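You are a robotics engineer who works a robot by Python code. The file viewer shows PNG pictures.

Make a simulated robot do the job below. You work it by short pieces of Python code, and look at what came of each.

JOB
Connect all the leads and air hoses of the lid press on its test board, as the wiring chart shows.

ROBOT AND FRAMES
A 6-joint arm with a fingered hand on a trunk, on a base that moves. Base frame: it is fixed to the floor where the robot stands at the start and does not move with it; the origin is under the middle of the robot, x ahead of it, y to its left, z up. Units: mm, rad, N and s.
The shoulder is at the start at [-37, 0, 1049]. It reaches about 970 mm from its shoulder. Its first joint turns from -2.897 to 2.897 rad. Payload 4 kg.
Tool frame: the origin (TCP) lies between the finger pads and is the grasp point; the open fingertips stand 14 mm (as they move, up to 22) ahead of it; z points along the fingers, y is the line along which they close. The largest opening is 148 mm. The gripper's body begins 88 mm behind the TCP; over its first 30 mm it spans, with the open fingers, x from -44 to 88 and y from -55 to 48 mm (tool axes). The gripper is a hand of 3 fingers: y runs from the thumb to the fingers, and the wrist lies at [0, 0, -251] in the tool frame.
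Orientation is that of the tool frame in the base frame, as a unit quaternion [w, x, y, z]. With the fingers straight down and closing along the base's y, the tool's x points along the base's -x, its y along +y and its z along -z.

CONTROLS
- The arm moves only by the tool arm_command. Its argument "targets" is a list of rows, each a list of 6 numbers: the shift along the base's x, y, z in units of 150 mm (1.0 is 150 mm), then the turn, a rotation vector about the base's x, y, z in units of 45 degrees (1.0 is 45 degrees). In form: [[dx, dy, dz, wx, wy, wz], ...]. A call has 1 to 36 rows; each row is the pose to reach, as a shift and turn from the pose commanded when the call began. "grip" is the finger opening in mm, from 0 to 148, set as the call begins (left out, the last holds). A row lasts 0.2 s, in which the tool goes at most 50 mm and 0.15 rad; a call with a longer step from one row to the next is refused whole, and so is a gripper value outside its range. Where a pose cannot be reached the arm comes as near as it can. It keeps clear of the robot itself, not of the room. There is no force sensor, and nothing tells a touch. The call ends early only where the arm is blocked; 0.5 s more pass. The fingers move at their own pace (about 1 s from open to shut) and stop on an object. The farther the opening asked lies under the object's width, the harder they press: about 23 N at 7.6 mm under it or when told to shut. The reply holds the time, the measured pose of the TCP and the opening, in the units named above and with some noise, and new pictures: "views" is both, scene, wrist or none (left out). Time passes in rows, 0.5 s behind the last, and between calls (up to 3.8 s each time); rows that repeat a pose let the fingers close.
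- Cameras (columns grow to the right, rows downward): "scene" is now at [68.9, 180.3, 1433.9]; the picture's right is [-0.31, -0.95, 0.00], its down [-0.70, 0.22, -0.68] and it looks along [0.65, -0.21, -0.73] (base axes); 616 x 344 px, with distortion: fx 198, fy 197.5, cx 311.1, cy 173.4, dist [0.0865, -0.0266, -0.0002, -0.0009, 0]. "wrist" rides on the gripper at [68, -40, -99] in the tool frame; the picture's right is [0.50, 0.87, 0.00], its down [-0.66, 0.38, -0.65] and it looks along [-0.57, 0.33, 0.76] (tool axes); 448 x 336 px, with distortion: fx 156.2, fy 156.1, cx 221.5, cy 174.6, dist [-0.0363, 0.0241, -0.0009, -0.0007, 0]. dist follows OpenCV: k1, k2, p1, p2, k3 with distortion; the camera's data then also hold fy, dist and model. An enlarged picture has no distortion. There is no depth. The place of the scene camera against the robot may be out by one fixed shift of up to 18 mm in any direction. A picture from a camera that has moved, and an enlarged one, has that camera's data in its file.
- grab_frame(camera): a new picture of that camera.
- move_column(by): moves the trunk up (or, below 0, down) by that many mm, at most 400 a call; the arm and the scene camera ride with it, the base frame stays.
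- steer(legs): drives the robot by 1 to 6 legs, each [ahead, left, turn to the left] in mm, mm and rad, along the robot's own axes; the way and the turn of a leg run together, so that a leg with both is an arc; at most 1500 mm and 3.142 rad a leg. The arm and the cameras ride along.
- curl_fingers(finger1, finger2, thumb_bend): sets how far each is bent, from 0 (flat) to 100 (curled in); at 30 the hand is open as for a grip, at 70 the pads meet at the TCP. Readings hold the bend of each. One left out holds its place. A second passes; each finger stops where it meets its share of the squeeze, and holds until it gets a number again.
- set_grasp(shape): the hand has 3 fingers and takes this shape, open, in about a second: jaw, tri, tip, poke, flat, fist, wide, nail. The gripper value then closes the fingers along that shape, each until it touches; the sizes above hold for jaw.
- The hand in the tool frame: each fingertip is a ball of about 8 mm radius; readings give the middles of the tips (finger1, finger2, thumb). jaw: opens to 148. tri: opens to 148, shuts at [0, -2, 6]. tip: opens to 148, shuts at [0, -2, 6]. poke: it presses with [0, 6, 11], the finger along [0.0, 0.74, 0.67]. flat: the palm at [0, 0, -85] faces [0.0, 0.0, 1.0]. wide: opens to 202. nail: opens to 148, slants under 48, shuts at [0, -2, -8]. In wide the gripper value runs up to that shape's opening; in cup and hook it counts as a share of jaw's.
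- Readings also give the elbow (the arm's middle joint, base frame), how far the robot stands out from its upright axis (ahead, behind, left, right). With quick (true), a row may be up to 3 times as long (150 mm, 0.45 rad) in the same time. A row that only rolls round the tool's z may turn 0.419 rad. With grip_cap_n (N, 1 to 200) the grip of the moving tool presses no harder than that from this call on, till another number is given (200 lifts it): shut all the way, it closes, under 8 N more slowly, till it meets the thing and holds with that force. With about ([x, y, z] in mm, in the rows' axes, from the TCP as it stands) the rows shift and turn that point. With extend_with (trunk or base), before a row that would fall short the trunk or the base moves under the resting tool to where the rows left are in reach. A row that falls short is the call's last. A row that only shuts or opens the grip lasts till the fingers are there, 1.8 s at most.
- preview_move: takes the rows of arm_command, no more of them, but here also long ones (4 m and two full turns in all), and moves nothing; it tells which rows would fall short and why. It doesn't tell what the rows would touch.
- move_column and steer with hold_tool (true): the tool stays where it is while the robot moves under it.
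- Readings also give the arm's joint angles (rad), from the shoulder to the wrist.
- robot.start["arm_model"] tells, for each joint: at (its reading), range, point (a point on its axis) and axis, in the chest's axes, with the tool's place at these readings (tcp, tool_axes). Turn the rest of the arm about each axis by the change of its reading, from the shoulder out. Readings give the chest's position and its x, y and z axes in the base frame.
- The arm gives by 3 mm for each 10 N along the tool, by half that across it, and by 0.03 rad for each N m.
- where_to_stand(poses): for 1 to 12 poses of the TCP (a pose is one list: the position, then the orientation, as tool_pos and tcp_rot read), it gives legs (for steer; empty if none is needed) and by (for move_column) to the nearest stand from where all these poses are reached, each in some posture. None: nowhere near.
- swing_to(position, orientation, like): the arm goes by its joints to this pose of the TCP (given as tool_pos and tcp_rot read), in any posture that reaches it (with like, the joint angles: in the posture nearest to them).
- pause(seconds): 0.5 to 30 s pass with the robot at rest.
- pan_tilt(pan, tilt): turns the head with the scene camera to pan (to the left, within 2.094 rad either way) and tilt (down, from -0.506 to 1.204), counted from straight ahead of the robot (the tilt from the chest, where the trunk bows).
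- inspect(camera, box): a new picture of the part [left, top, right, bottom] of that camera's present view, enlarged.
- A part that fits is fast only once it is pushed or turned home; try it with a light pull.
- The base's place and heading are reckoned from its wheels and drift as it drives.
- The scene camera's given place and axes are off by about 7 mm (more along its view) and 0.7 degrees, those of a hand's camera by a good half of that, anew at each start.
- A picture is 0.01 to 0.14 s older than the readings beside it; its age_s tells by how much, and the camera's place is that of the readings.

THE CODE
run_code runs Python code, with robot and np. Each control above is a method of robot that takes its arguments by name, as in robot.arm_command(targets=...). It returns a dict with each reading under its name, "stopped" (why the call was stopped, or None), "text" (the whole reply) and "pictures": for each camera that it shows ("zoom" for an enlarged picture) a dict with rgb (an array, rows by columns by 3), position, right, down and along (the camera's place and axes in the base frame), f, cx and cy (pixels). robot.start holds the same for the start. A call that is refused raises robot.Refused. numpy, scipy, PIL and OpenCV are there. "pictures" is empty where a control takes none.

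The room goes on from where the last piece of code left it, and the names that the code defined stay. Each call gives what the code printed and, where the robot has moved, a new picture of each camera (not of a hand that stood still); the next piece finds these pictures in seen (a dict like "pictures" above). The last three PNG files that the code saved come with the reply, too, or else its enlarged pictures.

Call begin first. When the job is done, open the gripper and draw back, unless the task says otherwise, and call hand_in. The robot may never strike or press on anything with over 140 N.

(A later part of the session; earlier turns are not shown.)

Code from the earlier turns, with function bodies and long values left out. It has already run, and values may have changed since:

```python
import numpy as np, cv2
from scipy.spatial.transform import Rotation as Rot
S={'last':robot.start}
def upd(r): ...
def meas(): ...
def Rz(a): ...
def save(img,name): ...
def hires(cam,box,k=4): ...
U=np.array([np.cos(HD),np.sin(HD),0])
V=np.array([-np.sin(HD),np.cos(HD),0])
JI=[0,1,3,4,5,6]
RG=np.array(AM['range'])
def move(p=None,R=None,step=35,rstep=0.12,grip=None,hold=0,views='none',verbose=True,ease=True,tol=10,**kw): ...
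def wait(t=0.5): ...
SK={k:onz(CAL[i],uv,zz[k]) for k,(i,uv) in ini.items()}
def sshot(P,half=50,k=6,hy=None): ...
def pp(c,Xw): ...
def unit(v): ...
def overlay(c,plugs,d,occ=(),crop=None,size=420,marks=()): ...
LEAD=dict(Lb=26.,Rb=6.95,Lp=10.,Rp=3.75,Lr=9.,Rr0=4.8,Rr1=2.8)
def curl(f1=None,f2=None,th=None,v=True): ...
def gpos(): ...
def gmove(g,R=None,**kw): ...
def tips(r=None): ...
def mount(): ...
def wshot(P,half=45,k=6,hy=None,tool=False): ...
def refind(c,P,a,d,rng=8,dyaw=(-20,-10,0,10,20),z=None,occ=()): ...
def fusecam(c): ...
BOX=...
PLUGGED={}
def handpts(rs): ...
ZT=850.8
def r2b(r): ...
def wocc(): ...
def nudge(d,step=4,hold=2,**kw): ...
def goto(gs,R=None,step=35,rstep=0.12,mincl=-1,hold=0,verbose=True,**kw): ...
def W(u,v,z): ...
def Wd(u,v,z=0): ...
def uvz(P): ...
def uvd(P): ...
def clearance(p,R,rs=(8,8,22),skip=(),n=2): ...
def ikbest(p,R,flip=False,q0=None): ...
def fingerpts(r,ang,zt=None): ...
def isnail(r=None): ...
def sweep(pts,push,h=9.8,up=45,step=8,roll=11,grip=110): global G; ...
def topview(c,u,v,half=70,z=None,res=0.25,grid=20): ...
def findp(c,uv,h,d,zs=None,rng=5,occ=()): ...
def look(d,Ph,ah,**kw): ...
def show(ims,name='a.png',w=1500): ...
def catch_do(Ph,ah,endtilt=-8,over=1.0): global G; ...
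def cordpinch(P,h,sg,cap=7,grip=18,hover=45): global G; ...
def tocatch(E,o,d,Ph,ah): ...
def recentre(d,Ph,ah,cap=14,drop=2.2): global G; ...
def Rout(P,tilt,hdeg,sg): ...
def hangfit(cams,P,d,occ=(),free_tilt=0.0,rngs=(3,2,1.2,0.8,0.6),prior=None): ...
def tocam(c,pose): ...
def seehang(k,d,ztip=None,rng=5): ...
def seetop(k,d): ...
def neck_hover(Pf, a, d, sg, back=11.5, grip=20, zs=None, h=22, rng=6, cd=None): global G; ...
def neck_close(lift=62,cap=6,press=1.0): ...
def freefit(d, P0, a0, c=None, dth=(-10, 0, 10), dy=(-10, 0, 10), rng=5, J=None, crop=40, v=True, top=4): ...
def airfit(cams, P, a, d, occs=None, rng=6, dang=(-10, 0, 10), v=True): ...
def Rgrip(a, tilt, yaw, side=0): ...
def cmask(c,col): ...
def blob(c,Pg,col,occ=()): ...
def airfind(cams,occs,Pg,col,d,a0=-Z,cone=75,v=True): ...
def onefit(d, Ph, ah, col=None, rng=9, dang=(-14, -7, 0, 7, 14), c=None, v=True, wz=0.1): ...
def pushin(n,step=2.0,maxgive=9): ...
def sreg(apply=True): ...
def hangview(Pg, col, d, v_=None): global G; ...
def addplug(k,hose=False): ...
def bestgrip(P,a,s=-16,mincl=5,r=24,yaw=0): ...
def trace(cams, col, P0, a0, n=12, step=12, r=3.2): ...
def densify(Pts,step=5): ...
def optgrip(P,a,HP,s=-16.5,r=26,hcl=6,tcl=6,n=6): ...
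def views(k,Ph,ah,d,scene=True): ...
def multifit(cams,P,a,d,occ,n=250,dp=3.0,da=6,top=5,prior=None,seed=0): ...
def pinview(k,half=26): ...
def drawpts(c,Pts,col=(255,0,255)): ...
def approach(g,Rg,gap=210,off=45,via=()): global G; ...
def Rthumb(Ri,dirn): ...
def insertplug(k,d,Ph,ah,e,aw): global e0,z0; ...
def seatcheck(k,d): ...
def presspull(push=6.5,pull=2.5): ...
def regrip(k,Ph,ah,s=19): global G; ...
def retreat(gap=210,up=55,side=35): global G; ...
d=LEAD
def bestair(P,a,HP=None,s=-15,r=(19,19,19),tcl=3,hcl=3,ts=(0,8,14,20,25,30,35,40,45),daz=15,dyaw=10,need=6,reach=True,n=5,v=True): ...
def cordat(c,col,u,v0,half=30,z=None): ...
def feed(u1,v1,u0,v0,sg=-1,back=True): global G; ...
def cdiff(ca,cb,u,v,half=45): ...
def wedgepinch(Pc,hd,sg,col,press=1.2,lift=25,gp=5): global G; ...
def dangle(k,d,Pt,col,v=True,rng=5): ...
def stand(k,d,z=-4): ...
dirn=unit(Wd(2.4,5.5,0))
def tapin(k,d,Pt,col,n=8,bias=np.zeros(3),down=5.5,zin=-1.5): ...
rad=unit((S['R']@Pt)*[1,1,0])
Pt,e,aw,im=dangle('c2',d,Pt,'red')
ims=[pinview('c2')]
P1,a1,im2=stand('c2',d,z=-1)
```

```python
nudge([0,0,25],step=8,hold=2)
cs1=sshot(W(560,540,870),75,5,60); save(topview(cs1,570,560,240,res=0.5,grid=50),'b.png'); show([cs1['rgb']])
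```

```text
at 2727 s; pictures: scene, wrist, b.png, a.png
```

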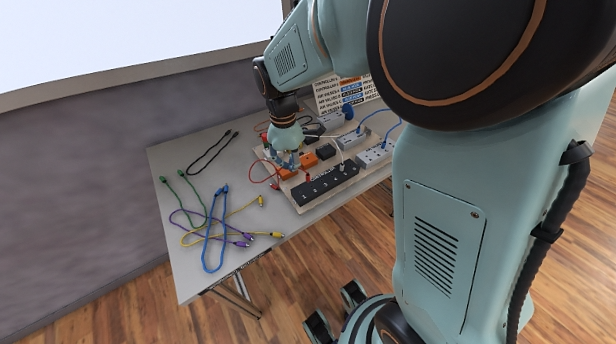

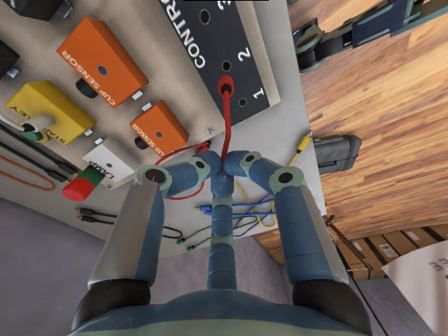

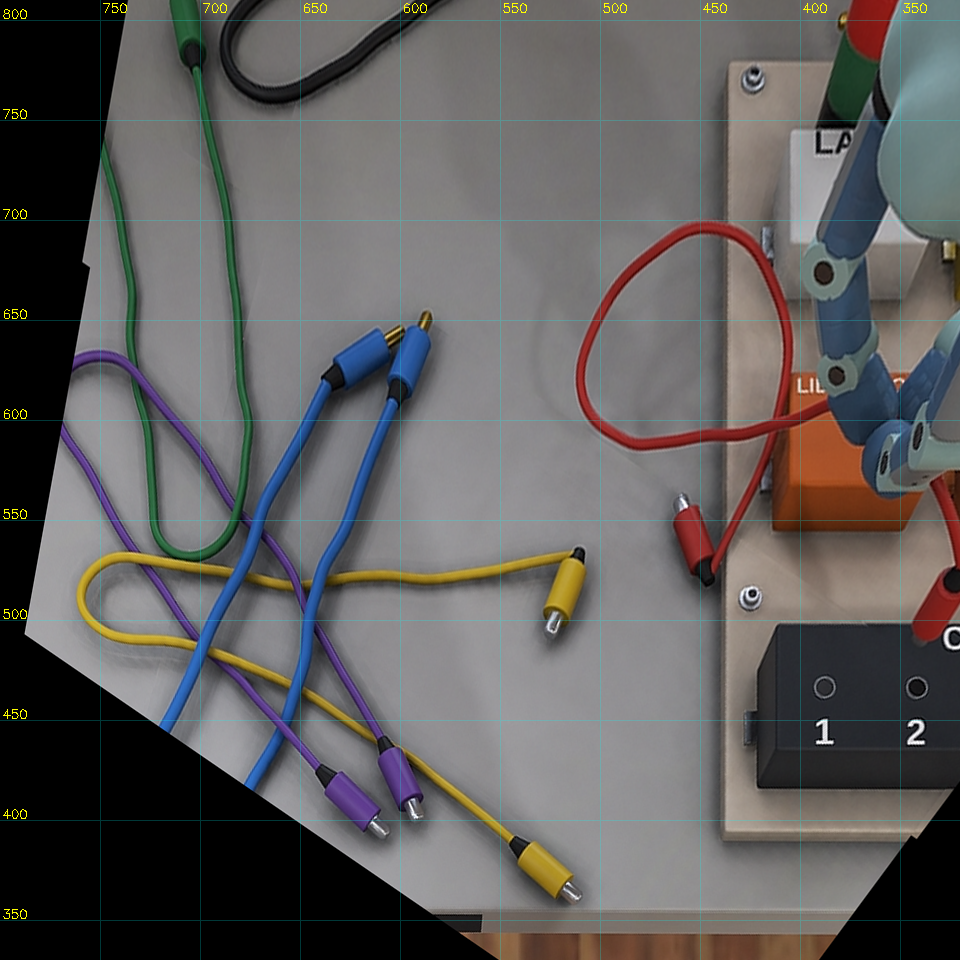

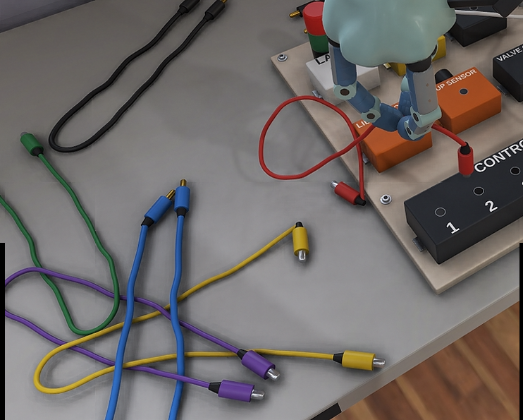

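```python
G=np.array([0,-3.0,6.]); rad=unit((S['R']@(Pt-G))*[1,1,0]); ru=uvd(rad); ang=(np.pi-np.arctan2(ru[1],ru[0])+np.pi)%(2*np.pi)-np.pi; Re=Rz(ang)@S['R']; print(np.degrees(ang),uvz(gpos()))
goto([W(470,470,1000),W(430,475,960)],Re,step=14,verbose=False)
goto([W(387,472,945),W(387,472,890)],step=10,hold=2)
cs1=sshot(W(480,480,870),60,5,50); show([cs1['rgb']]); print(clearance(W(397,472,ZT+9)-Re@G,Re,(20,20,20),n=3))
```

```text
-53.239110624117586 [475.26 409.32 998.32]
at [387. 472. 890.] err [ 0.52 -2.01 -1.4 ] grip 7.6 q [-0.13  0.07  0.    2.26 -0.04  0.63 -1.01]
[(0.8, 'table', 'f1'), (6.1, 'board', 'f3'), (21.8, 'apron', 'f1')]
at 2733 s; pictures: scene, wrist, a.png
```

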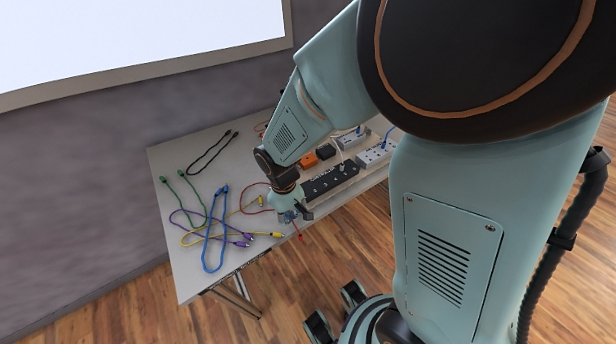

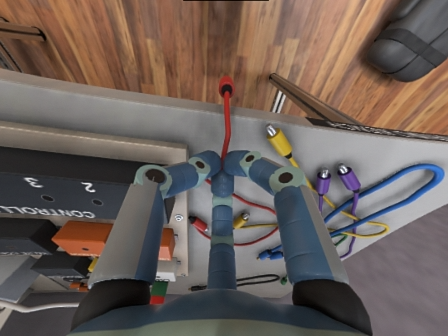

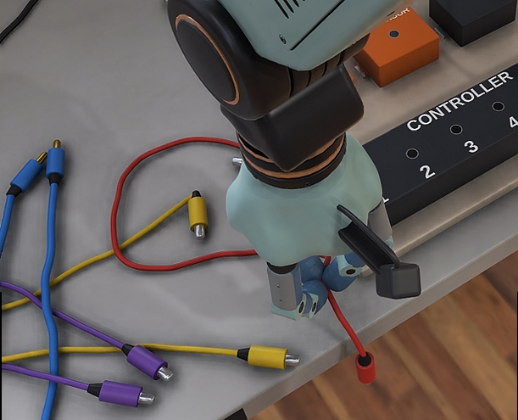

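```python
e=meas()[0]-S['p']
gmove(W(392,473,875)-e,step=5,verbose=False); gmove(W(399,473,ZT+9.2)-e,step=4,hold=2,verbose=False)
Pg=W(333,473,825); c0=fusecam(wshot(Pg+[0,0,15],45,5,45)); cs0=sshot(Pg,26,6,20); P,a,im0=airfind([c0,cs0],[(),()],Pg,'red',d); print('J',uvz(P-35*a))
r=move(grip=16,grip_cap_n=200,hold=4,verbose=False)
c1=fusecam(wshot(Pg+[0,0,15],45,5,45)); cs1=sshot(Pg,26,6,20); show([c0['rgb'],cs0['rgb'],c1['rgb'],cs1['rgb']])
```

```text
blobs [3.1, 6.6] [337.32 475.45 816.5 ] [0.5, 0.5]
air [340.3  476.39 812.53] [-0.07  0.02 -1.  ] pitch 86 [1.06, 1.06] [(66, 52), (70, 46)]
J [342.9  475.53 847.42]
at 2739 s; pictures: scene, wrist, a.png
```

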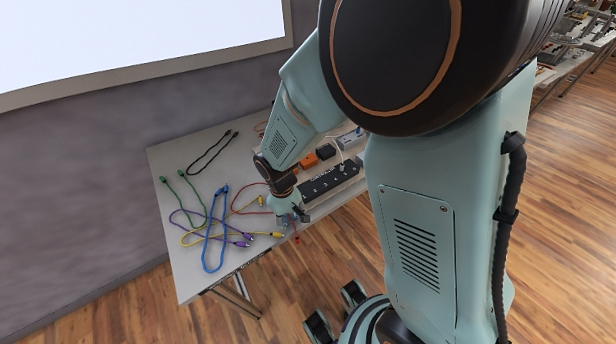

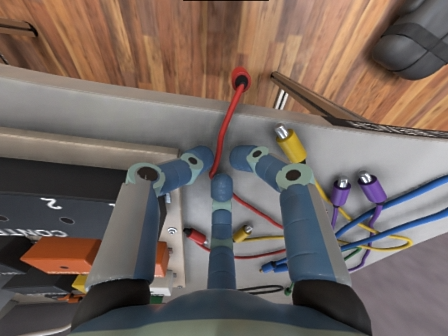

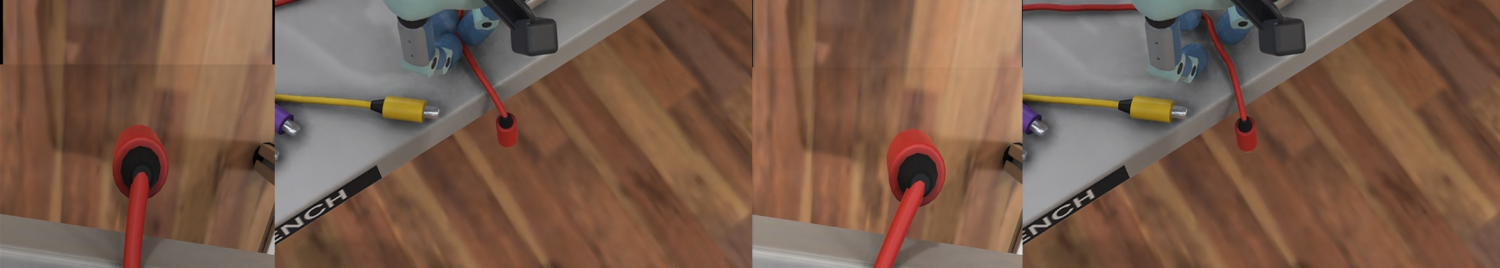

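```python
print([uvz(t).round(0) for t in tips()])
nudge(-V*3+[0,0,-2],hold=1); r=move(grip=3,grip_cap_n=12,hold=5,verbose=False); print(r['fingertips'],r['grip_width'])
nudge(-U*7,step=3,hold=1); move(grip=22,grip_cap_n=200,hold=4,verbose=False); nudge(-U*7+V*3+[0,0,2],step=3,hold=4)
c1=fusecam(wshot(W(360,475,850),70,4,70)); cs1=sshot(Pg,26,6,20); wait(2); c2=fusecam(wshot(Pg+[0,0,15],30,6,28)); show([c1['rgb'],cs1['rgb'],c2['rgb']])
P,a,im0=airfind([c2,cs1],[(),()],Pg,'red',d); print('J',uvz(P-35*a))
```

```text
[array([389., 489., 863.]), array([416., 478., 862.]), array([393., 461., 862.])]
[[6.3, 3.2, 4.2], [-3.9, 3.2, 3.4], [0.1, -9.3, 3.9]] 7.9
blobs [4.0, 6.6] [332.95 472.87 811.39] [0.76, 0.76]
air [336.48 473.35 805.98] [-0.07 -0.   -1.  ] pitch 86 [0.82, 0.82] [(57, 39), (72, 50)]
J [338.95 473.42 840.89]
at 2750 s; pictures: scene, wrist, a.png
```

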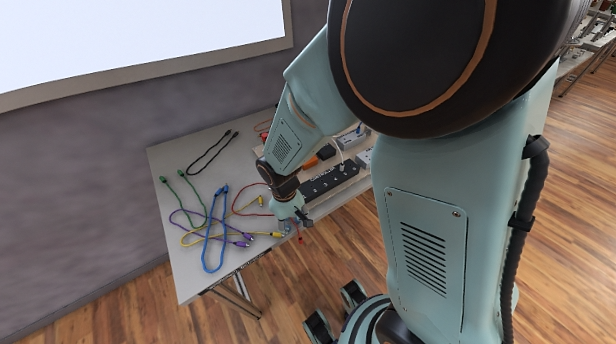

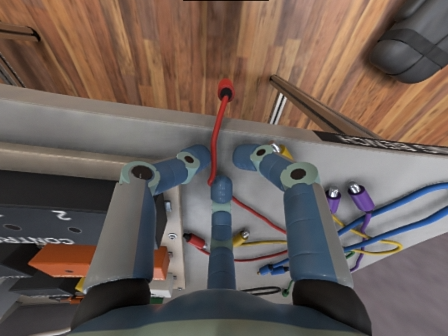

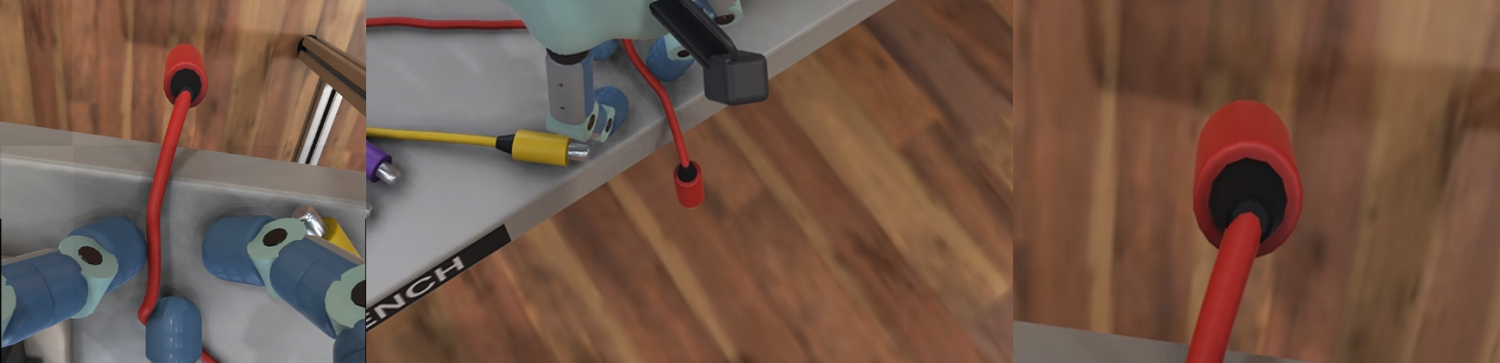

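```python
curl(th=56); nudge(-U*8+V*2+[0,0,1],step=3,hold=4)
c1=fusecam(wshot(W(375,475,850),70,4,70)); wait(2); c2=fusecam(wshot(Pg+[0,0,15],30,6,28)); cs1=sshot(Pg,26,6,20)
P,a,im0=airfind([c2,cs1],[(),()],Pg,'red',d); print('J',uvz(P-35*a))
ims=[]
for c in (c1,cs1):
    im=c['rgb'].copy()
    for u_,z,col in ((352,851,(255,0,255)),(356,851,(0,255,255)),(352,825,(0,255,0)),(356,825,(255,255,0))):
        for q in pp(c,np.array([W(u_,v_,z) for v_ in range(420,530,6)])): cv2.circle(im,(int(q[0]),int(q[1])),1,col,-1)
    ims.append(im)
show(ims)
```

```text
curl None None 56 -> [64.0, 64.0, 56.0] [[15.1, 10.8, 6.7], [-16.3, 9.1, 6.0], [0.1, -32.7, 5.8]] 31.2 None
blobs [4.0, 6.2] [331.14 467.62 799.9 ] [0.32, 0.32]
air [327.81 469.67 797.61] [-0.24  0.08 -0.97] pitch 76 [0.19, 0.19] [(46, 37), (56, 20)]
J [336.08 466.9  831.51]
at 2755 s; pictures: scene, wrist, a.png
```

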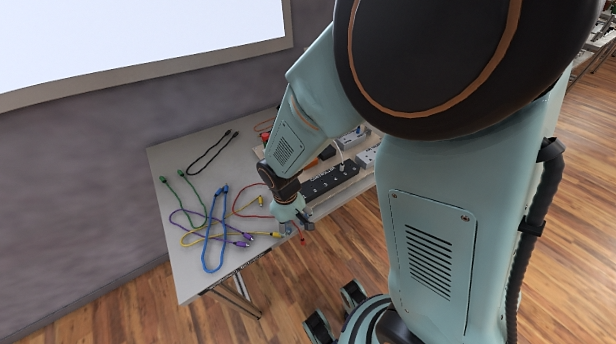

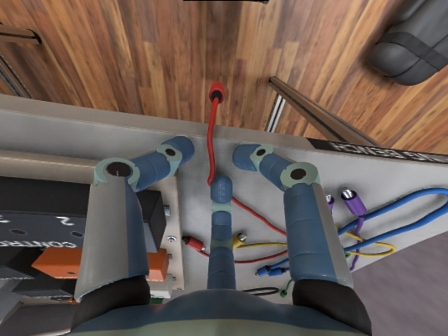

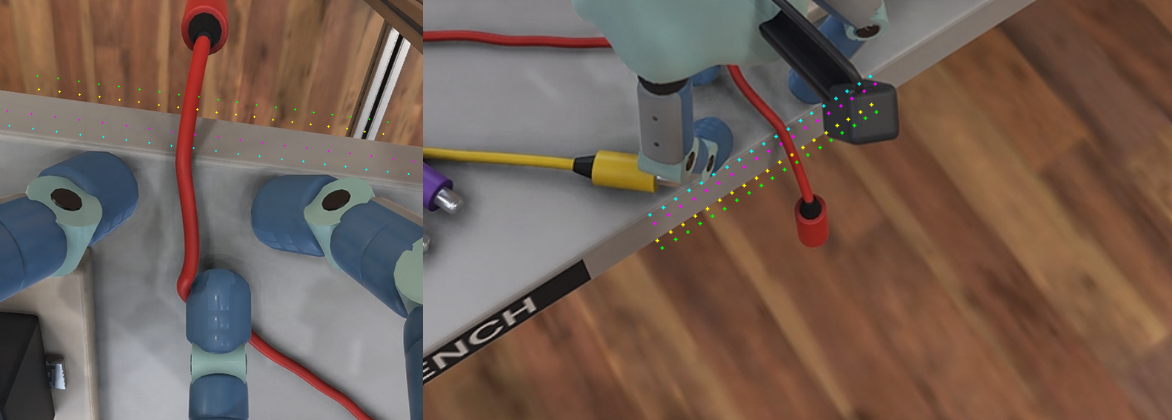

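```python
cs1=sshot(W(385,475,860),26,6,20); c1=fusecam(wshot(W(380,472,858),45,5,45))
nudge(U*6,hold=0); r=move(grip=22,hold=2,verbose=False); r=move(grip=3,grip_cap_n=10,hold=6,verbose=False); print(r['fingertips'],r['grip_width'])
nudge([0,0,25]+U*10,step=6,hold=1); print(S['last']['fingertips'],S['last']['grip_width'])
cs2=sshot(W(385,475,860),30,6,24); z1=hires('wrist',[150,60,300,220],3); show([c1['rgb'],cs2['rgb'],z1['rgb']])
```

```text
[[9.0, 5.0, 5.1], [-8.3, 5.7, 4.5], [-0.5, -9.0, 5.7]] 4.6
[[9.0, 5.4, 5.9], [-7.6, 4.9, 5.9], [-0.5, -9.0, 5.7]] 3.9
at 2762 s; pictures: scene, wrist, a.png
```

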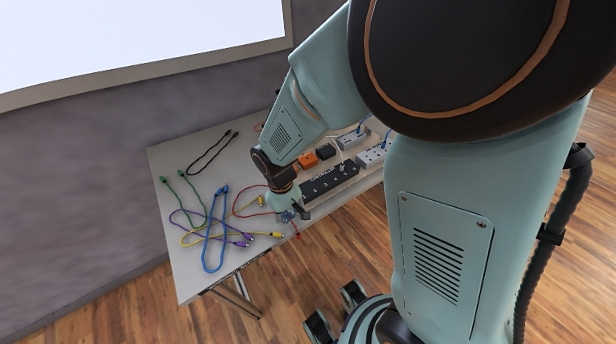

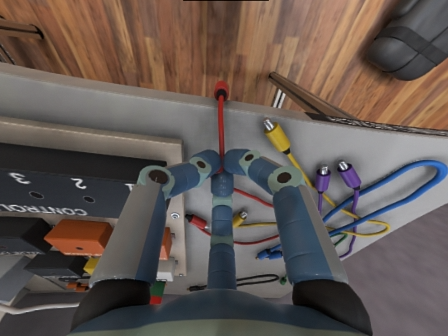

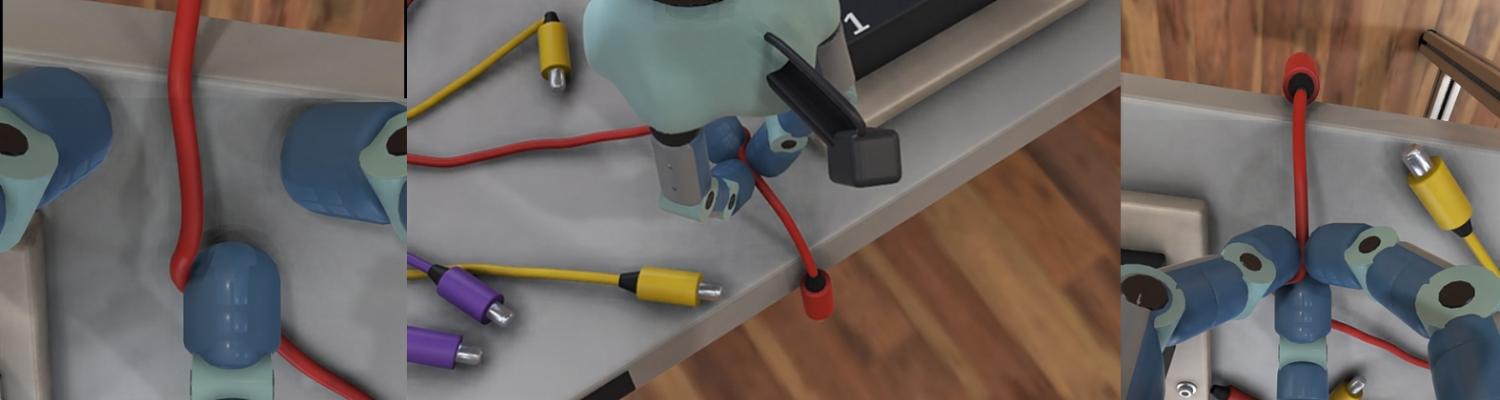

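```python
r=robot.pause(seconds=0.5)
print(r['text'][:1500])
```

```text
clock: 2762.4
tool_pos: [503.6, 365.0, 892.1]
tcp_rot: [0.0, 0.32, 0.948, -0.001]
grip_width: 3.5
shape: jaw
bend: [69.0, 69.0, 69.0]
fingertips: [[9.0, 5.4, 5.9], [-7.6, 5.9, 6.4], [-0.5, -9.0, 5.7]]
joint angles: [-0.143, 0.086, 0.0, 2.241, -0.047, 0.635, -1.0]
elbow: [268.9, 387.0, 1398.9]
trunk travel left (down, up): [-199.0, 118.0]
robot x, y, heading: [170.2, 405.2, -0.258]
stands out: [385.0, 309.0, 359.0, 260.0]
chest position: [109.3, 419.0, 1053.5]
chest axes: [[0.9511, -0.2517, -0.1792], [0.2559, 0.9667, 0.0], [0.1732, -0.0458, 0.9838]]
head pan, tilt: [-0.599, 0.852]
at 2762 s; pictures: scene, wrist
```

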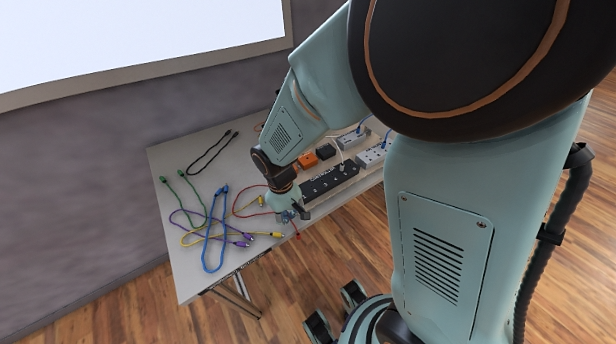

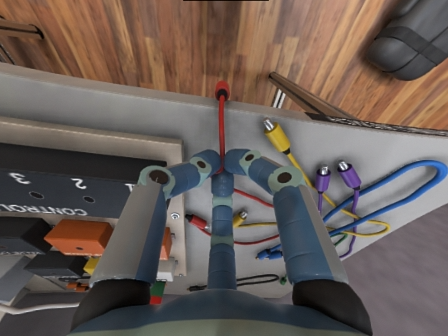

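```python
print(BOX); print(PLUGGED); print(SK)
for r_ in (17.3,22):
    print(r_,[(np.round(p,1),R_) for p,R_ in fingerpts(r_,np.radians(30))])
for lean in (30,40,45,50,55,60,65):
    R_=Rgrip(U,lean,0)
    for r_ in (17.3,22):
        H=handpts((r_,r_,20)); z0=(R_@H[0][0])[2]
        hs=[((R_@h[0])[2]-h[1]-(z0-8),h[2],np.round(h[0])) for h in H]
        f1=[round(x[0],1) for x in hs if x[1]=='f1']
        print(lean,r_,f1,[round(x[0]) for x in hs if x[1] in('body','wrist','cam')])
```

```text
{'ctrl': (411.5, 470.0, 167.0, 423.0, 899.6, 850.0), 'valves': (410.5, 468.0, -42.4, 134.0, 899.6, 850.0), 'gate': (537.0, 590.0, 16.0, 134.0, 900.3, 850.0), 'press': (676.0, 730.0, 16.0, 134.0, 922.0, 850.0), 'grod': (557.0, 569.0, -22.0, 16.0, 888.0, 850.0), 'gplate': (541.0, 583.0, -26.0, -19.0, 903.0, 850.0), 'prod': (697.0, 709.0, -22.0, 16.0, 905.0, 850.0), 'disc': (660.0, 746.0, -30.0, -17.0, 953.0, 850.0), 'tower': (705.0, 735.0, 366.0, 398.0, 950.0, 850.0), 'button': (706.0, 735.0, 280.0, 308.0, 901.0, 850.0), 'buzzer': (706.0, 735.0, 190.0, 218.0, 899.0, 850.0), 's1': (590.0, 612.0, 373.0, 394.0, 888.0, 850.0), 's2': (590.0, 612.0, 284.0, 305.0, 888.0, 850.0), 'board': (390, 750, -57.5, 437, 863.4, 850.0), 'table': (352, 1020, -410, 785, 851.0, 821.0), 'chart': (765.0, 900.0, -365.0, 60.0, 1200.0, 850.0), 'lid': (538.1974970864158, 590.1974970864158, 351.70002215985903, 415.70002215985903, 894.5, 850.0), 'cup': (537.9383275809145, 589.9383275809145, 262.296748242474, 326.296748242474, 894.5, 850.0), 'coil': (537.8842345230801, 589.8842345230801, 172.62731188611934, 236.62731188611934, 894.5, 850.0), 'lamp': (652.6827643475539, 704.6827643475539, 351.3419639285586, 415.3419639285586, 894.5, 850.0), 'key': (652.5258234410126, 704.5258234410126, 261.7859210224968, 325.7859210224968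, 894.5, 850.0), 'buzz': (652.1785702158452, 704.1785702158452, 172.11874528079474, 236.11874528079474, 894.5, 850.0), 'legR': (365, 440, -340, -250, 850.0, 0.0), 'legL': (365, 440, 610, 700, 850.0, 0.0), 'apron': (385, 1000, -380, 760, 830.0, 760.0)}
{'c5': (np.float64(432.75220304086196), np.float64(446.75220304086196), np.float64(223.6664315425358), np.float64(237.6664315425358), np.float64(935.1312992383076), 860.0), 'key': (np.float64(671.5258234410127), np.float64(685.5258234410127), np.float64(286.7859210224969), np.float64(300.7859210224969), np.float64(930.3435881249723), 860.0), 'C': (np.float64(431.81028451469905), np.float64(445.81028451469905), np.float64(18.4697125988834), np.float64(32.469712598883405), np.float64(935.5276873481208), 860.0), 'shut': (np.float64(556.1436750527943), np.float64(570.1436750527943), np.float64(32.82567301861961), np.float64(46.82567301861961), np.float64(936.2169311987919), 860.0)}
{'C': array([433.57, -83.01, 899.53]), 'B': array([444.31, -42.66, 900.47]), 'A': array([455.02,  -2.43, 899.53]), 'c6': array([475.44,  74.01, 899.35]), 'c5': array([486.33, 115.29, 899.13]), 'c4': array([497.38, 156.85, 899.55]), 'shut': array([ 557.5 , -100.53,  900.22]), 'open': array([575.87, -31.5 , 900.61]), 'coil': array([599.85,  58.74, 894.34]), 'cup': array([622.56, 145.48, 894.72]), 'up': array([ 692.13, -136.74,  921.7 ]), 'down': array([710.47, -67.21, 921.97]), 'buzz': array([710.31,  29.37, 894.31]), 'key': array([733.3 , 116.04, 894.34]), 'c3': array([508.35, 198.01, 899.85]), 'c2': array([519.31, 239.22, 900.03]), 'c1': array([530.21, 280.33, 900.3 ]), 'lid': array([645.4 , 231.92, 894.91]), 'lamp': array([756.08, 202.65, 894.1 ]), 'D': array([ 423.  , -123.35,  899.68])}
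17.3 [(array([15. ,  8.6,  6. ]), 8), (array([18.4, 10.6, -0.8]), 9.8), (array([21.8, 12.6, -7.6]), 9.8), (array([ 24.7,  14.3, -13.5]), 9.8), (array([ 30.9,  17.9, -22.7]), 9.8), (array([ 37.1,  21.4, -31.8]), 9.8), (array([ 43.5,  25.1, -41.3]), 9.8), (array([ 40.7,  23.5, -54. ]), 10), (array([ 37.8,  21.8, -66.7]), 10), (array([ 34.9,  20.2, -79.3]), 10), (array([ 32. ,  18.5, -92. ]), 10)]
22 [(array([19.1, 11. ,  6. ]), 8), (array([22.4, 12.9, -0.9]), 9.8), (array([25.7, 14.8, -7.8]), 9.8), (array([ 28.5,  16.5, -13.7]), 9.8), (array([ 34.4,  19.9, -23.1]), 9.8), (array([ 40.3,  23.3, -32.6]), 9.8), (array([ 46.4,  26.8, -42.3]), 9.8), (array([ 42.8,  24.7, -54.7]), 10), (array([ 39.2,  22.6, -67.1]), 10), (array([ 35.6,  20.6, -79.6]), 10), (array([ 32. ,  18.5, -92. ]), 10)]
30 17.3 [np.float64(0.0), np.float64(3.1), np.float64(8.0), np.float64(12.3), np.float64(18.4), np.float64(24.6), np.float64(30.9), np.float64(42.5), np.float64(54.3), np.float64(66.1), np.float64(77.9)] [80, 80, 106, 85, 127, 162, 177, 110, 126]
30 22 [np.float64(0.0), np.float64(3.2), np.float64(8.2), np.float64(12.5), np.float64(19.0), np.float64(25.5), np.float64(32.1), np.float64(43.7), np.float64(55.5), np.float64(67.3), np.float64(79.1)] [81, 81, 107, 87, 128, 163, 178, 111, 127]
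40 17.3 [np.float64(0.0), np.float64(2.2), np.float64(6.1), np.float64(9.5), np.float64(14.2), np.float64(19.0), np.float64(23.8), np.float64(34.4), np.float64(45.2), np.float64(56.0), np.float64(66.7)] [67, 67, 101, 73, 110, 141, 152, 106, 119]
40 22 [np.float64(0.0), np.float64(2.2), np.float64(6.3), np.float64(9.8), np.float64(14.8), np.float64(19.8), np.float64(25.0), np.float64(35.7), np.float64(46.5), np.float64(57.4), np.float64(68.3)] [69, 69, 102, 75, 112, 142, 154, 108, 120]
45 17.3 [np.float64(0.0), np.float64(1.6), np.float64(5.1), np.float64(8.0), np.float64(12.0), np.float64(15.9), np.float64(20.0), np.float64(29.9), np.float64(40.1), np.float64(50.2), np.float64(60.3)] [60, 60, 97, 66, 101, 128, 138, 103, 114]
45 22 [np.float64(0.0), np.float64(1.7), np.float64(5.2), np.float64(8.3), np.float64(12.5), np.float64(16.8), np.float64(21.2), np.float64(31.2), np.float64(41.5), np.float64(51.7), np.float64(62.0)] [62, 62, 99, 68, 102, 130, 140, 104, 116]
50 17.3 [np.float64(0.0), np.float64(1.1), np.float64(4.0), np.float64(6.4), np.float64(9.6), np.float64(12.7), np.float64(16.0), np.float64(25.2), np.float64(34.6), np.float64(44.0), np.float64(53.4)] [52, 52, 92, 58, 90, 115, 122, 99, 108]
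50 22 [np.float64(0.0), np.float64(1.2), np.float64(4.1), np.float64(6.7), np.float64(10.1), np.float64(13.6), np.float64(17.1), np.float64(26.5), np.float64(36.1), np.float64(45.7), np.float64(55.2)] [54, 54, 94, 60, 92, 116, 124, 100, 110]
55 17.3 [np.float64(0.0), np.float64(0.5), np.float64(2.8), np.float64(4.8), np.float64(7.1), np.float64(9.4), np.float64(11.8), np.float64(20.3), np.float64(28.9), np.float64(37.5), np.float64(46.1)] [44, 44, 87, 49, 78, 100, 104, 94, 101]
55 22 [np.float64(0.0), np.float64(0.6), np.float64(3.0), np.float64(5.0), np.float64(7.6), np.float64(10.3), np.float64(13.0), np.float64(21.6), np.float64(30.4), np.float64(39.2), np.float64(48.1)] [46, 46, 89, 51, 80, 102, 106, 95, 103]
60 17.3 [np.float64(0.0), np.float64(-0.1), np.float64(1.6), np.float64(3.1), np.float64(4.6), np.float64(6.0), np.float64(7.6), np.float64(15.1), np.float64(22.9), np.float64(30.7), np.float64(38.5)] [35, 35, 81, 39, 65, 84, 86, 88, 93]
60 22 [np.float64(0.0), np.float64(-0.0), np.float64(1.8), np.float64(3.3), np.float64(5.1), np.float64(6.8), np.float64(8.7), np.float64(16.5), np.float64(24.5), np.float64(32.5), np.float64(40.5)] [37, 37, 83, 42, 68, 86, 88, 90, 96]
65 17.3 [np.float64(0.0), np.float64(-0.7), np.float64(0.4), np.float64(1.3), np.float64(2.0), np.float64(2.6), np.float64(3.3), np.float64(9.9), np.float64(16.8), np.float64(23.6), np.float64(30.5)] [26, 26, 74, 29, 52, 67, 66, 81, 85]
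65 22 [np.float64(0.0), np.float64(-0.6), np.float64(0.6), np.float64(1.6), np.float64(2.5), np.float64(3.4), np.float64(4.3), np.float64(11.2), np.float64(18.4), np.float64(25.5), np.float64(32.6)] [28, 28, 76, 32, 54, 69, 69, 83, 87]
at 2762 s; pictures: none, as the robot has not moved
```

```python
print(RG,JI)
def elbowz(q):
    return None
for (u,v) in [(430,480),(520,480),(600,480),(700,520),(800,705)]:
    out=[]
    for hd in range(0,360,30):
        h=Wd(np.cos(np.radians(hd)),np.sin(np.radians(hd)),0)
        R_=Rgrip(h,55,0); q,e,m=ikbest(W(u,v,ZT+8),R_)
        out.append('%d:%s'%(hd,('%.2f(j2 %.1f j6 %.1f j7 %.1f)'%(m,q[1],q[5],q[6]) if e<2e-3 else 'x')))
    print((u,v),' '.join(out))
c=sshot(W(520,560,ZT),110,4,75)
save(topview(c,540,580,200,res=0.5,grid=40),'a.png')
```

```text
[[-2.86  2.86]
 [-1.47  2.06]
 [ 0.    0.  ]
 [ 0.03  2.57]
 [-2.86  2.86]
 [-2.01  2.01]
 [-3.    3.  ]] [0, 1, 3, 4, 5, 6]
(430, 480) 0:-0.21(j2 0.4 j6 1.1 j7 -0.0) 30:-0.13(j2 0.4 j6 1.1 j7 -0.0) 60:0.15(j2 0.4 j6 1.0 j7 0.2) 90:0.49(j2 0.5 j6 1.2 j7 0.4) 120:0.59(j2 0.7 j6 1.4 j7 0.4) 150:0.37(j2 0.8 j6 1.6 j7 0.3) 180:0.25(j2 0.8 j6 1.8 j7 0.1) 210:0.29(j2 0.8 j6 1.7 j7 -0.2) 240:0.46(j2 0.7 j6 1.5 j7 -0.3) 270:0.66(j2 0.6 j6 1.3 j7 -0.4) 300:0.31(j2 0.5 j6 1.1 j7 -0.3) 330:-0.01(j2 0.4 j6 1.0 j7 -0.1)
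(520, 480) 0:-0.08(j2 0.4 j6 0.9 j7 -0.1) 30:-1.70(j2 -0.6 j6 0.7 j7 0.4) 60:0.42(j2 0.5 j6 1.0 j7 0.4) 90:0.76(j2 0.6 j6 1.2 j7 0.5) 120:0.43(j2 0.8 j6 1.6 j7 0.5) 150:0.11(j2 1.0 j6 1.9 j7 0.4) 180:-0.08(j2 1.1 j6 2.1 j7 0.1) 210:0.01(j2 1.1 j6 2.0 j7 -0.3) 240:0.29(j2 0.9 j6 1.7 j7 -0.5) 270:0.62(j2 0.7 j6 1.4 j7 -0.5) 300:0.57(j2 0.6 j6 1.1 j7 -0.5) 330:0.23(j2 0.4 j6 0.9 j7 -0.3)
(600, 480) 0:-0.09(j2 0.4 j6 0.7 j7 -0.1) 30:0.38(j2 0.5 j6 0.8 j7 0.3) 60:-1.49(j2 2.2 j6 1.7 j7 2.3) 90:0.69(j2 0.8 j6 1.3 j7 0.7) 120:-0.46(j2 1.7 j6 2.2 j7 1.3) 150:x 180:x 210:x 240:0.03(j2 1.2 j6 2.0 j7 -0.7) 270:0.53(j2 0.9 j6 1.5 j7 -0.7) 300:0.83(j2 0.7 j6 1.1 j7 -0.7) 330:0.47(j2 0.5 j6 0.8 j7 -0.4)
(700, 520) 0:0.08(j2 0.6 j6 0.5 j7 -0.2) 30:0.63(j2 0.6 j6 0.6 j7 0.5) 60:1.06(j2 0.8 j6 0.9 j7 0.9) 90:0.60(j2 1.0 j6 1.4 j7 1.0) 120:x 150:x 180:x 210:x 240:x 270:x 300:0.84(j2 0.9 j6 1.2 j7 -1.0) 330:0.87(j2 0.7 j6 0.8 j7 -0.8)
(800, 705) 0:1.11(j2 0.9 j6 0.4 j7 -1.2) 30:0.70(j2 0.9 j6 0.2 j7 0.8) 60:0.89(j2 1.0 j6 0.7 j7 1.4) 90:x 120:x 150:x 180:x 210:x 240:x 270:x 300:x 330:0.62(j2 1.2 j6 1.0 j7 -1.5)
at 2762 s; pictures: a.png
```

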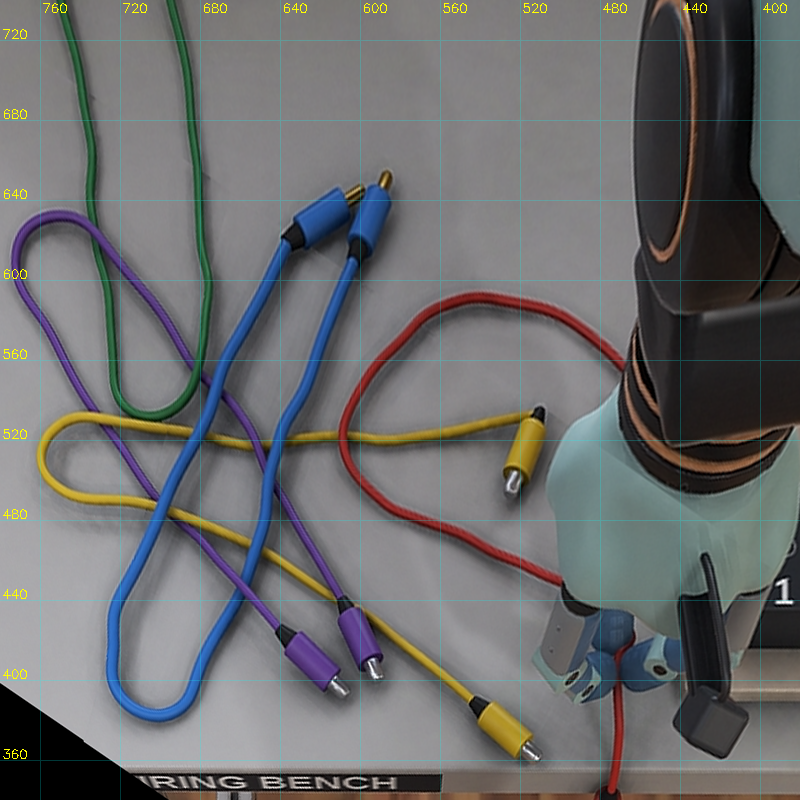

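```python
print(uvz(gpos()),G)
goto([W(430,480,897),W(470,484,893),W(505,486,880)],step=10)
c=sshot(W(450,490,ZT),70,5,50)
cw=wshot(W(420,485,ZT),90,3,70)
show([topview(c,460,500,120,res=0.5,grid=40),cw['rgb']])
```

```text
[391.99 476.81 887.4 ] [ 0. -3.  6.]
at [505. 486. 880.] err [ 0.21 -1.34 -1.1 ] grip 2.5 q [-0.13  0.33  0.    1.86 -0.04  0.77 -1.03]
at 2766 s; pictures: scene, wrist, a.png
```

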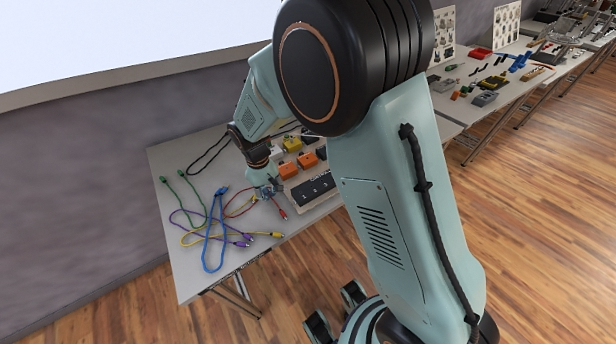

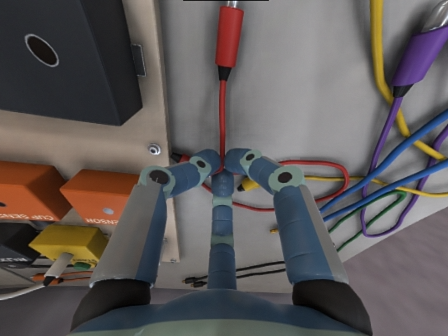

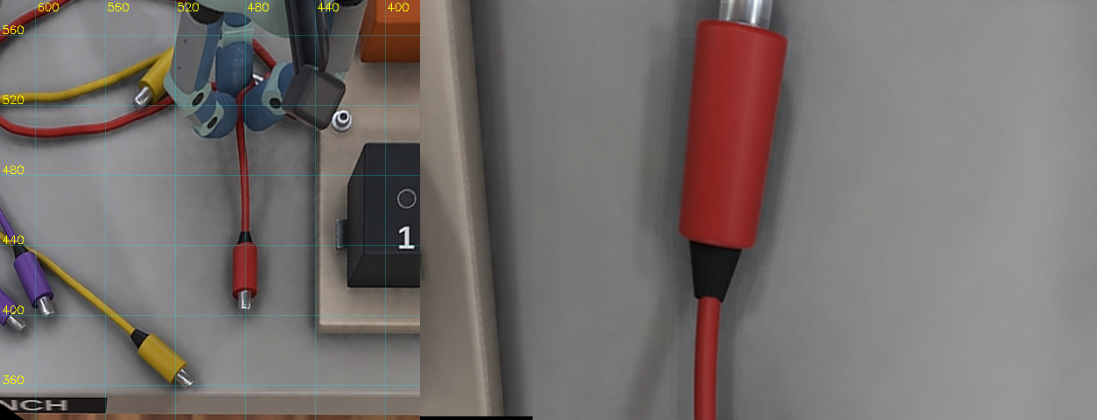

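```python
gmove(W(505,492,863),step=6,verbose=False)
move(grip=34,hold=4,verbose=False,grip_cap_n=200)
nudge([0,0,60],step=12,hold=1)
c=sshot(W(490,500,ZT),75,5,55)
cw=fusecam(wshot(W(440,485,ZT),90,4,80))
show([topview(c,480,510,120,res=0.5,grid=40),topview(cw,450,490,60,res=0.25,grid=20)])
```

```text
at 2772 s; pictures: scene, wrist, a.png
```

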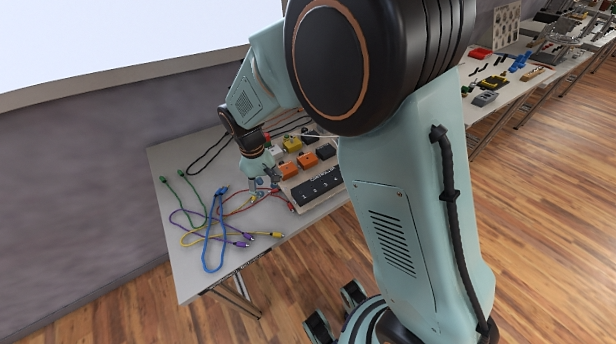

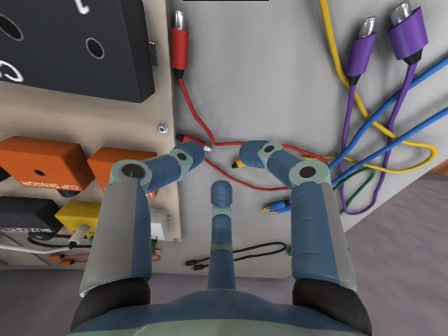

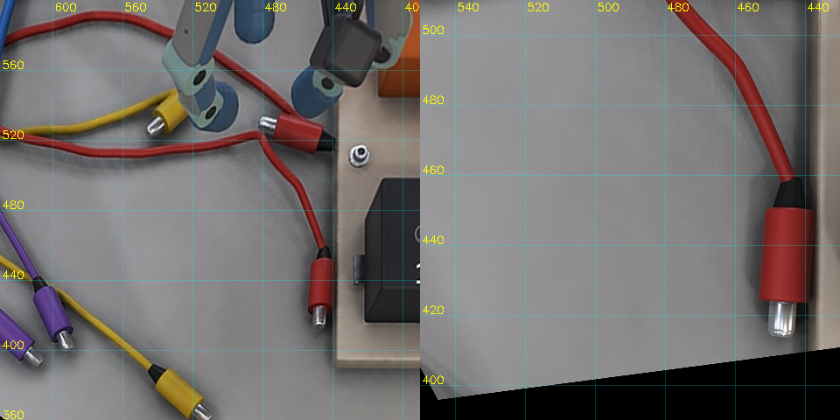

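```python
sweep([(490,448),(480,470),(462,515)],V,h=8.3)
c=sshot(W(470,500,ZT),75,5,55)
cw=fusecam(wshot(W(450,485,ZT),90,4,80))
show([topview(c,470,510,120,res=0.5,grid=40),topview(cw,450,490,80,res=0.25,grid=20)])
```

```text
cl (-1.7, 'board', 'f3')Traceback (most recent call last):
  File "code373", line 1, in <module>
    sweep([(490,448),(480,470),(462,515)],V,h=8.3)
    ~~~~~^^^^^^^^^^^^^^^^^^^^^^^^^^^^^^^^^^^^^^^^^
AssertionError
at 2774 s; pictures: scene, wrist
```

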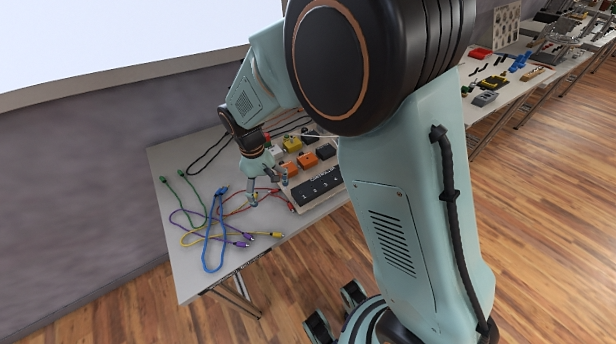

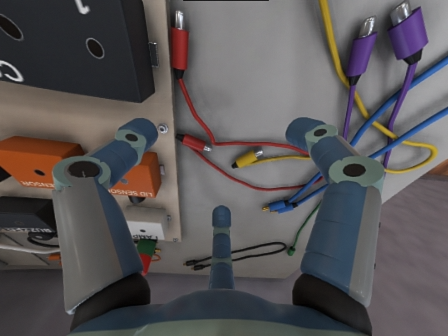

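```python
sweep([(494,451),(484,470),(464,515)],V,h=8.3)
c=sshot(W(470,500,ZT),75,5,55)
cw=fusecam(wshot(W(450,485,ZT),90,4,80))
show([topview(c,470,510,120,res=0.5,grid=40),topview(cw,450,490,80,res=0.25,grid=20)])
```

```text
cl (1.2, 'board', 'f3')
 down [ 0.23 -1.71 -0.38]
 end [ 0.89 -2.91 -0.48]
at 2786 s; pictures: scene, wrist, a.png
```

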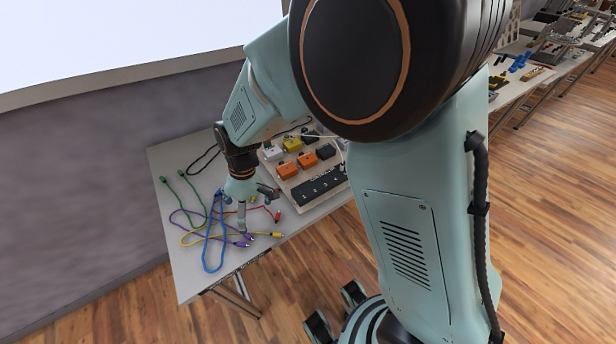

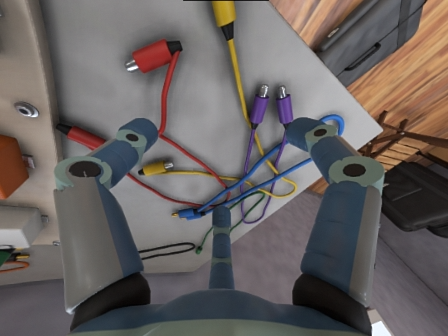

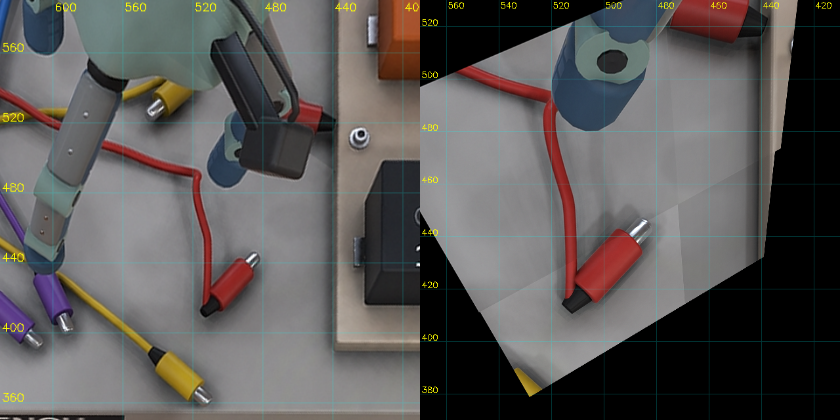

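```python
G=np.zeros(3)
move(grip=31,hold=2,verbose=False)
goto([gpos()+[0,0,60],W(600,480,1020)],verbose=True)
c=sshot(W(780,720,ZT),45,6,30)
save(topview(c,770,720,90,res=0.25,grid=20),'a.png')
Pg,ag=findp(c,(800,705),(1,0),LEAD,rng=12)
```

```text
at [ 600.  480. 1020.] err [-0.67 -2.85  0.7 ] grip 32.0 q [-0.    0.39  0.    1.33  0.2   1.25 -1.64]
plug [808.36 708.55 857.55] [0.98 0.2  0.  ] [(75, 46)] score 7.7
at 2790 s; pictures: scene, wrist, a.png
```

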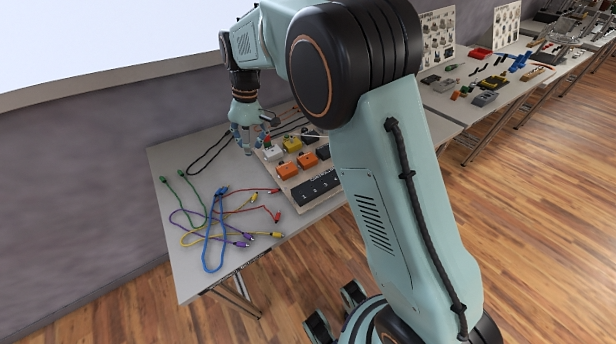

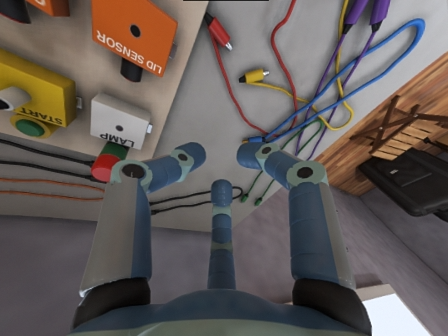

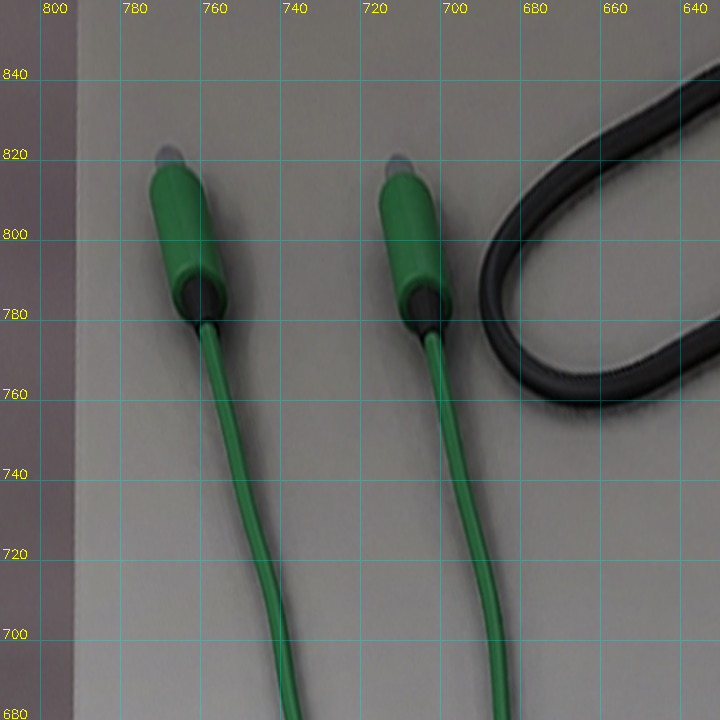

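```python
def presetP(rf=22.5,rt=14):
    if isnail(): upd(robot.set_grasp(shape='jaw'))
    move(grip=2*rf-15+9,hold=2,verbose=False,grip_cap_n=200); move(grip=2*rf-15,hold=3,verbose=False)
    r=curl(th=r2b(rt),v=False); print('preset',r['fingertips'])
def pinch_hover(Pf,a,d,lean=55,s=-19.0,zs=None,h=20,rng=6,via=None,dyaw=(-10,-5,0,5,10)):
    global G
    zs=ZT if zs is None else zs; T=np.array(S['last']['fingertips']); G=(T[0]+T[1])/2; R_=Rgrip(a,lean,0); g=Pf+s*a; g[2]=zs+8
    if Rot.from_matrix(R_@S['R'].T).magnitude()>0.3 or gpos()[2]>g[2]+75 or np.linalg.norm((gpos()-g)[:2])>20:
        zt=max(gpos()[2],g[2]+90); goto(via or [np.r_[gpos()[:2],zt],np.r_[g[:2],zt],g+[0,0,60]],R_,verbose=False,mincl=5)
    gmove(g+[0,0,h],R_,step=18,hold=3,verbose=False)
    c=fusecam(wshot(Pf-8*a,45,6,40))
    P,a1=refind(c,Pf,a,d,rng=rng,dyaw=dyaw,occ=wocc(),z=zs+d['Rb']-0.1)
    pm,Rm=meas(); mid=(pm+c['position']-Rm@mount()['position'])/2+Rm@G
    e=P+s*a1-mid; e[2]=0; T=np.array(S['last']['fingertips'])
    print('hover corr',uvd(e),'zerr %.1f'%(mid[2]-gpos()[2]),'clear',clearance(g-R_@G,R_,np.hypot(T[:,0],T[:,1]),skip=('table',)))
    S['pk']=dict(g=gpos()*[1,1,0]+e+[0,0,g[2]],a=a1,P=P,d=d,s=s,zs=zs,lean=lean,ze=mid[2]-gpos()[2])
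    return overlay(c,[(P,a1)],d,wocc(),crop=40)
Pg,ag=findp(c,(810,767),(0.98,0.2),LEAD,rng=6)
presetP()
im=pinch_hover(Pg,ag,LEAD,h=25,rng=9)
show([im])
```

```text
plug [810.59 765.68 857.55] [0.98 0.22 0.  ] [(75, 43)] score 7.8
preset [[19.9, 11.0, 6.3], [-19.7, 10.6, 6.3], [0.4, -14.4, 5.8]]
plug [813.9  765.76 857.65] [0.98 0.21 0.  ] [(43, 34)] score 5.1
hover corr [0.77 2.26 0.  ] zerr -0.6 clear [(20.5, 'apron', 'f1'), (167.5, 'legL', 'wrist')]
at 2800 s; pictures: scene, wrist, a.png
```

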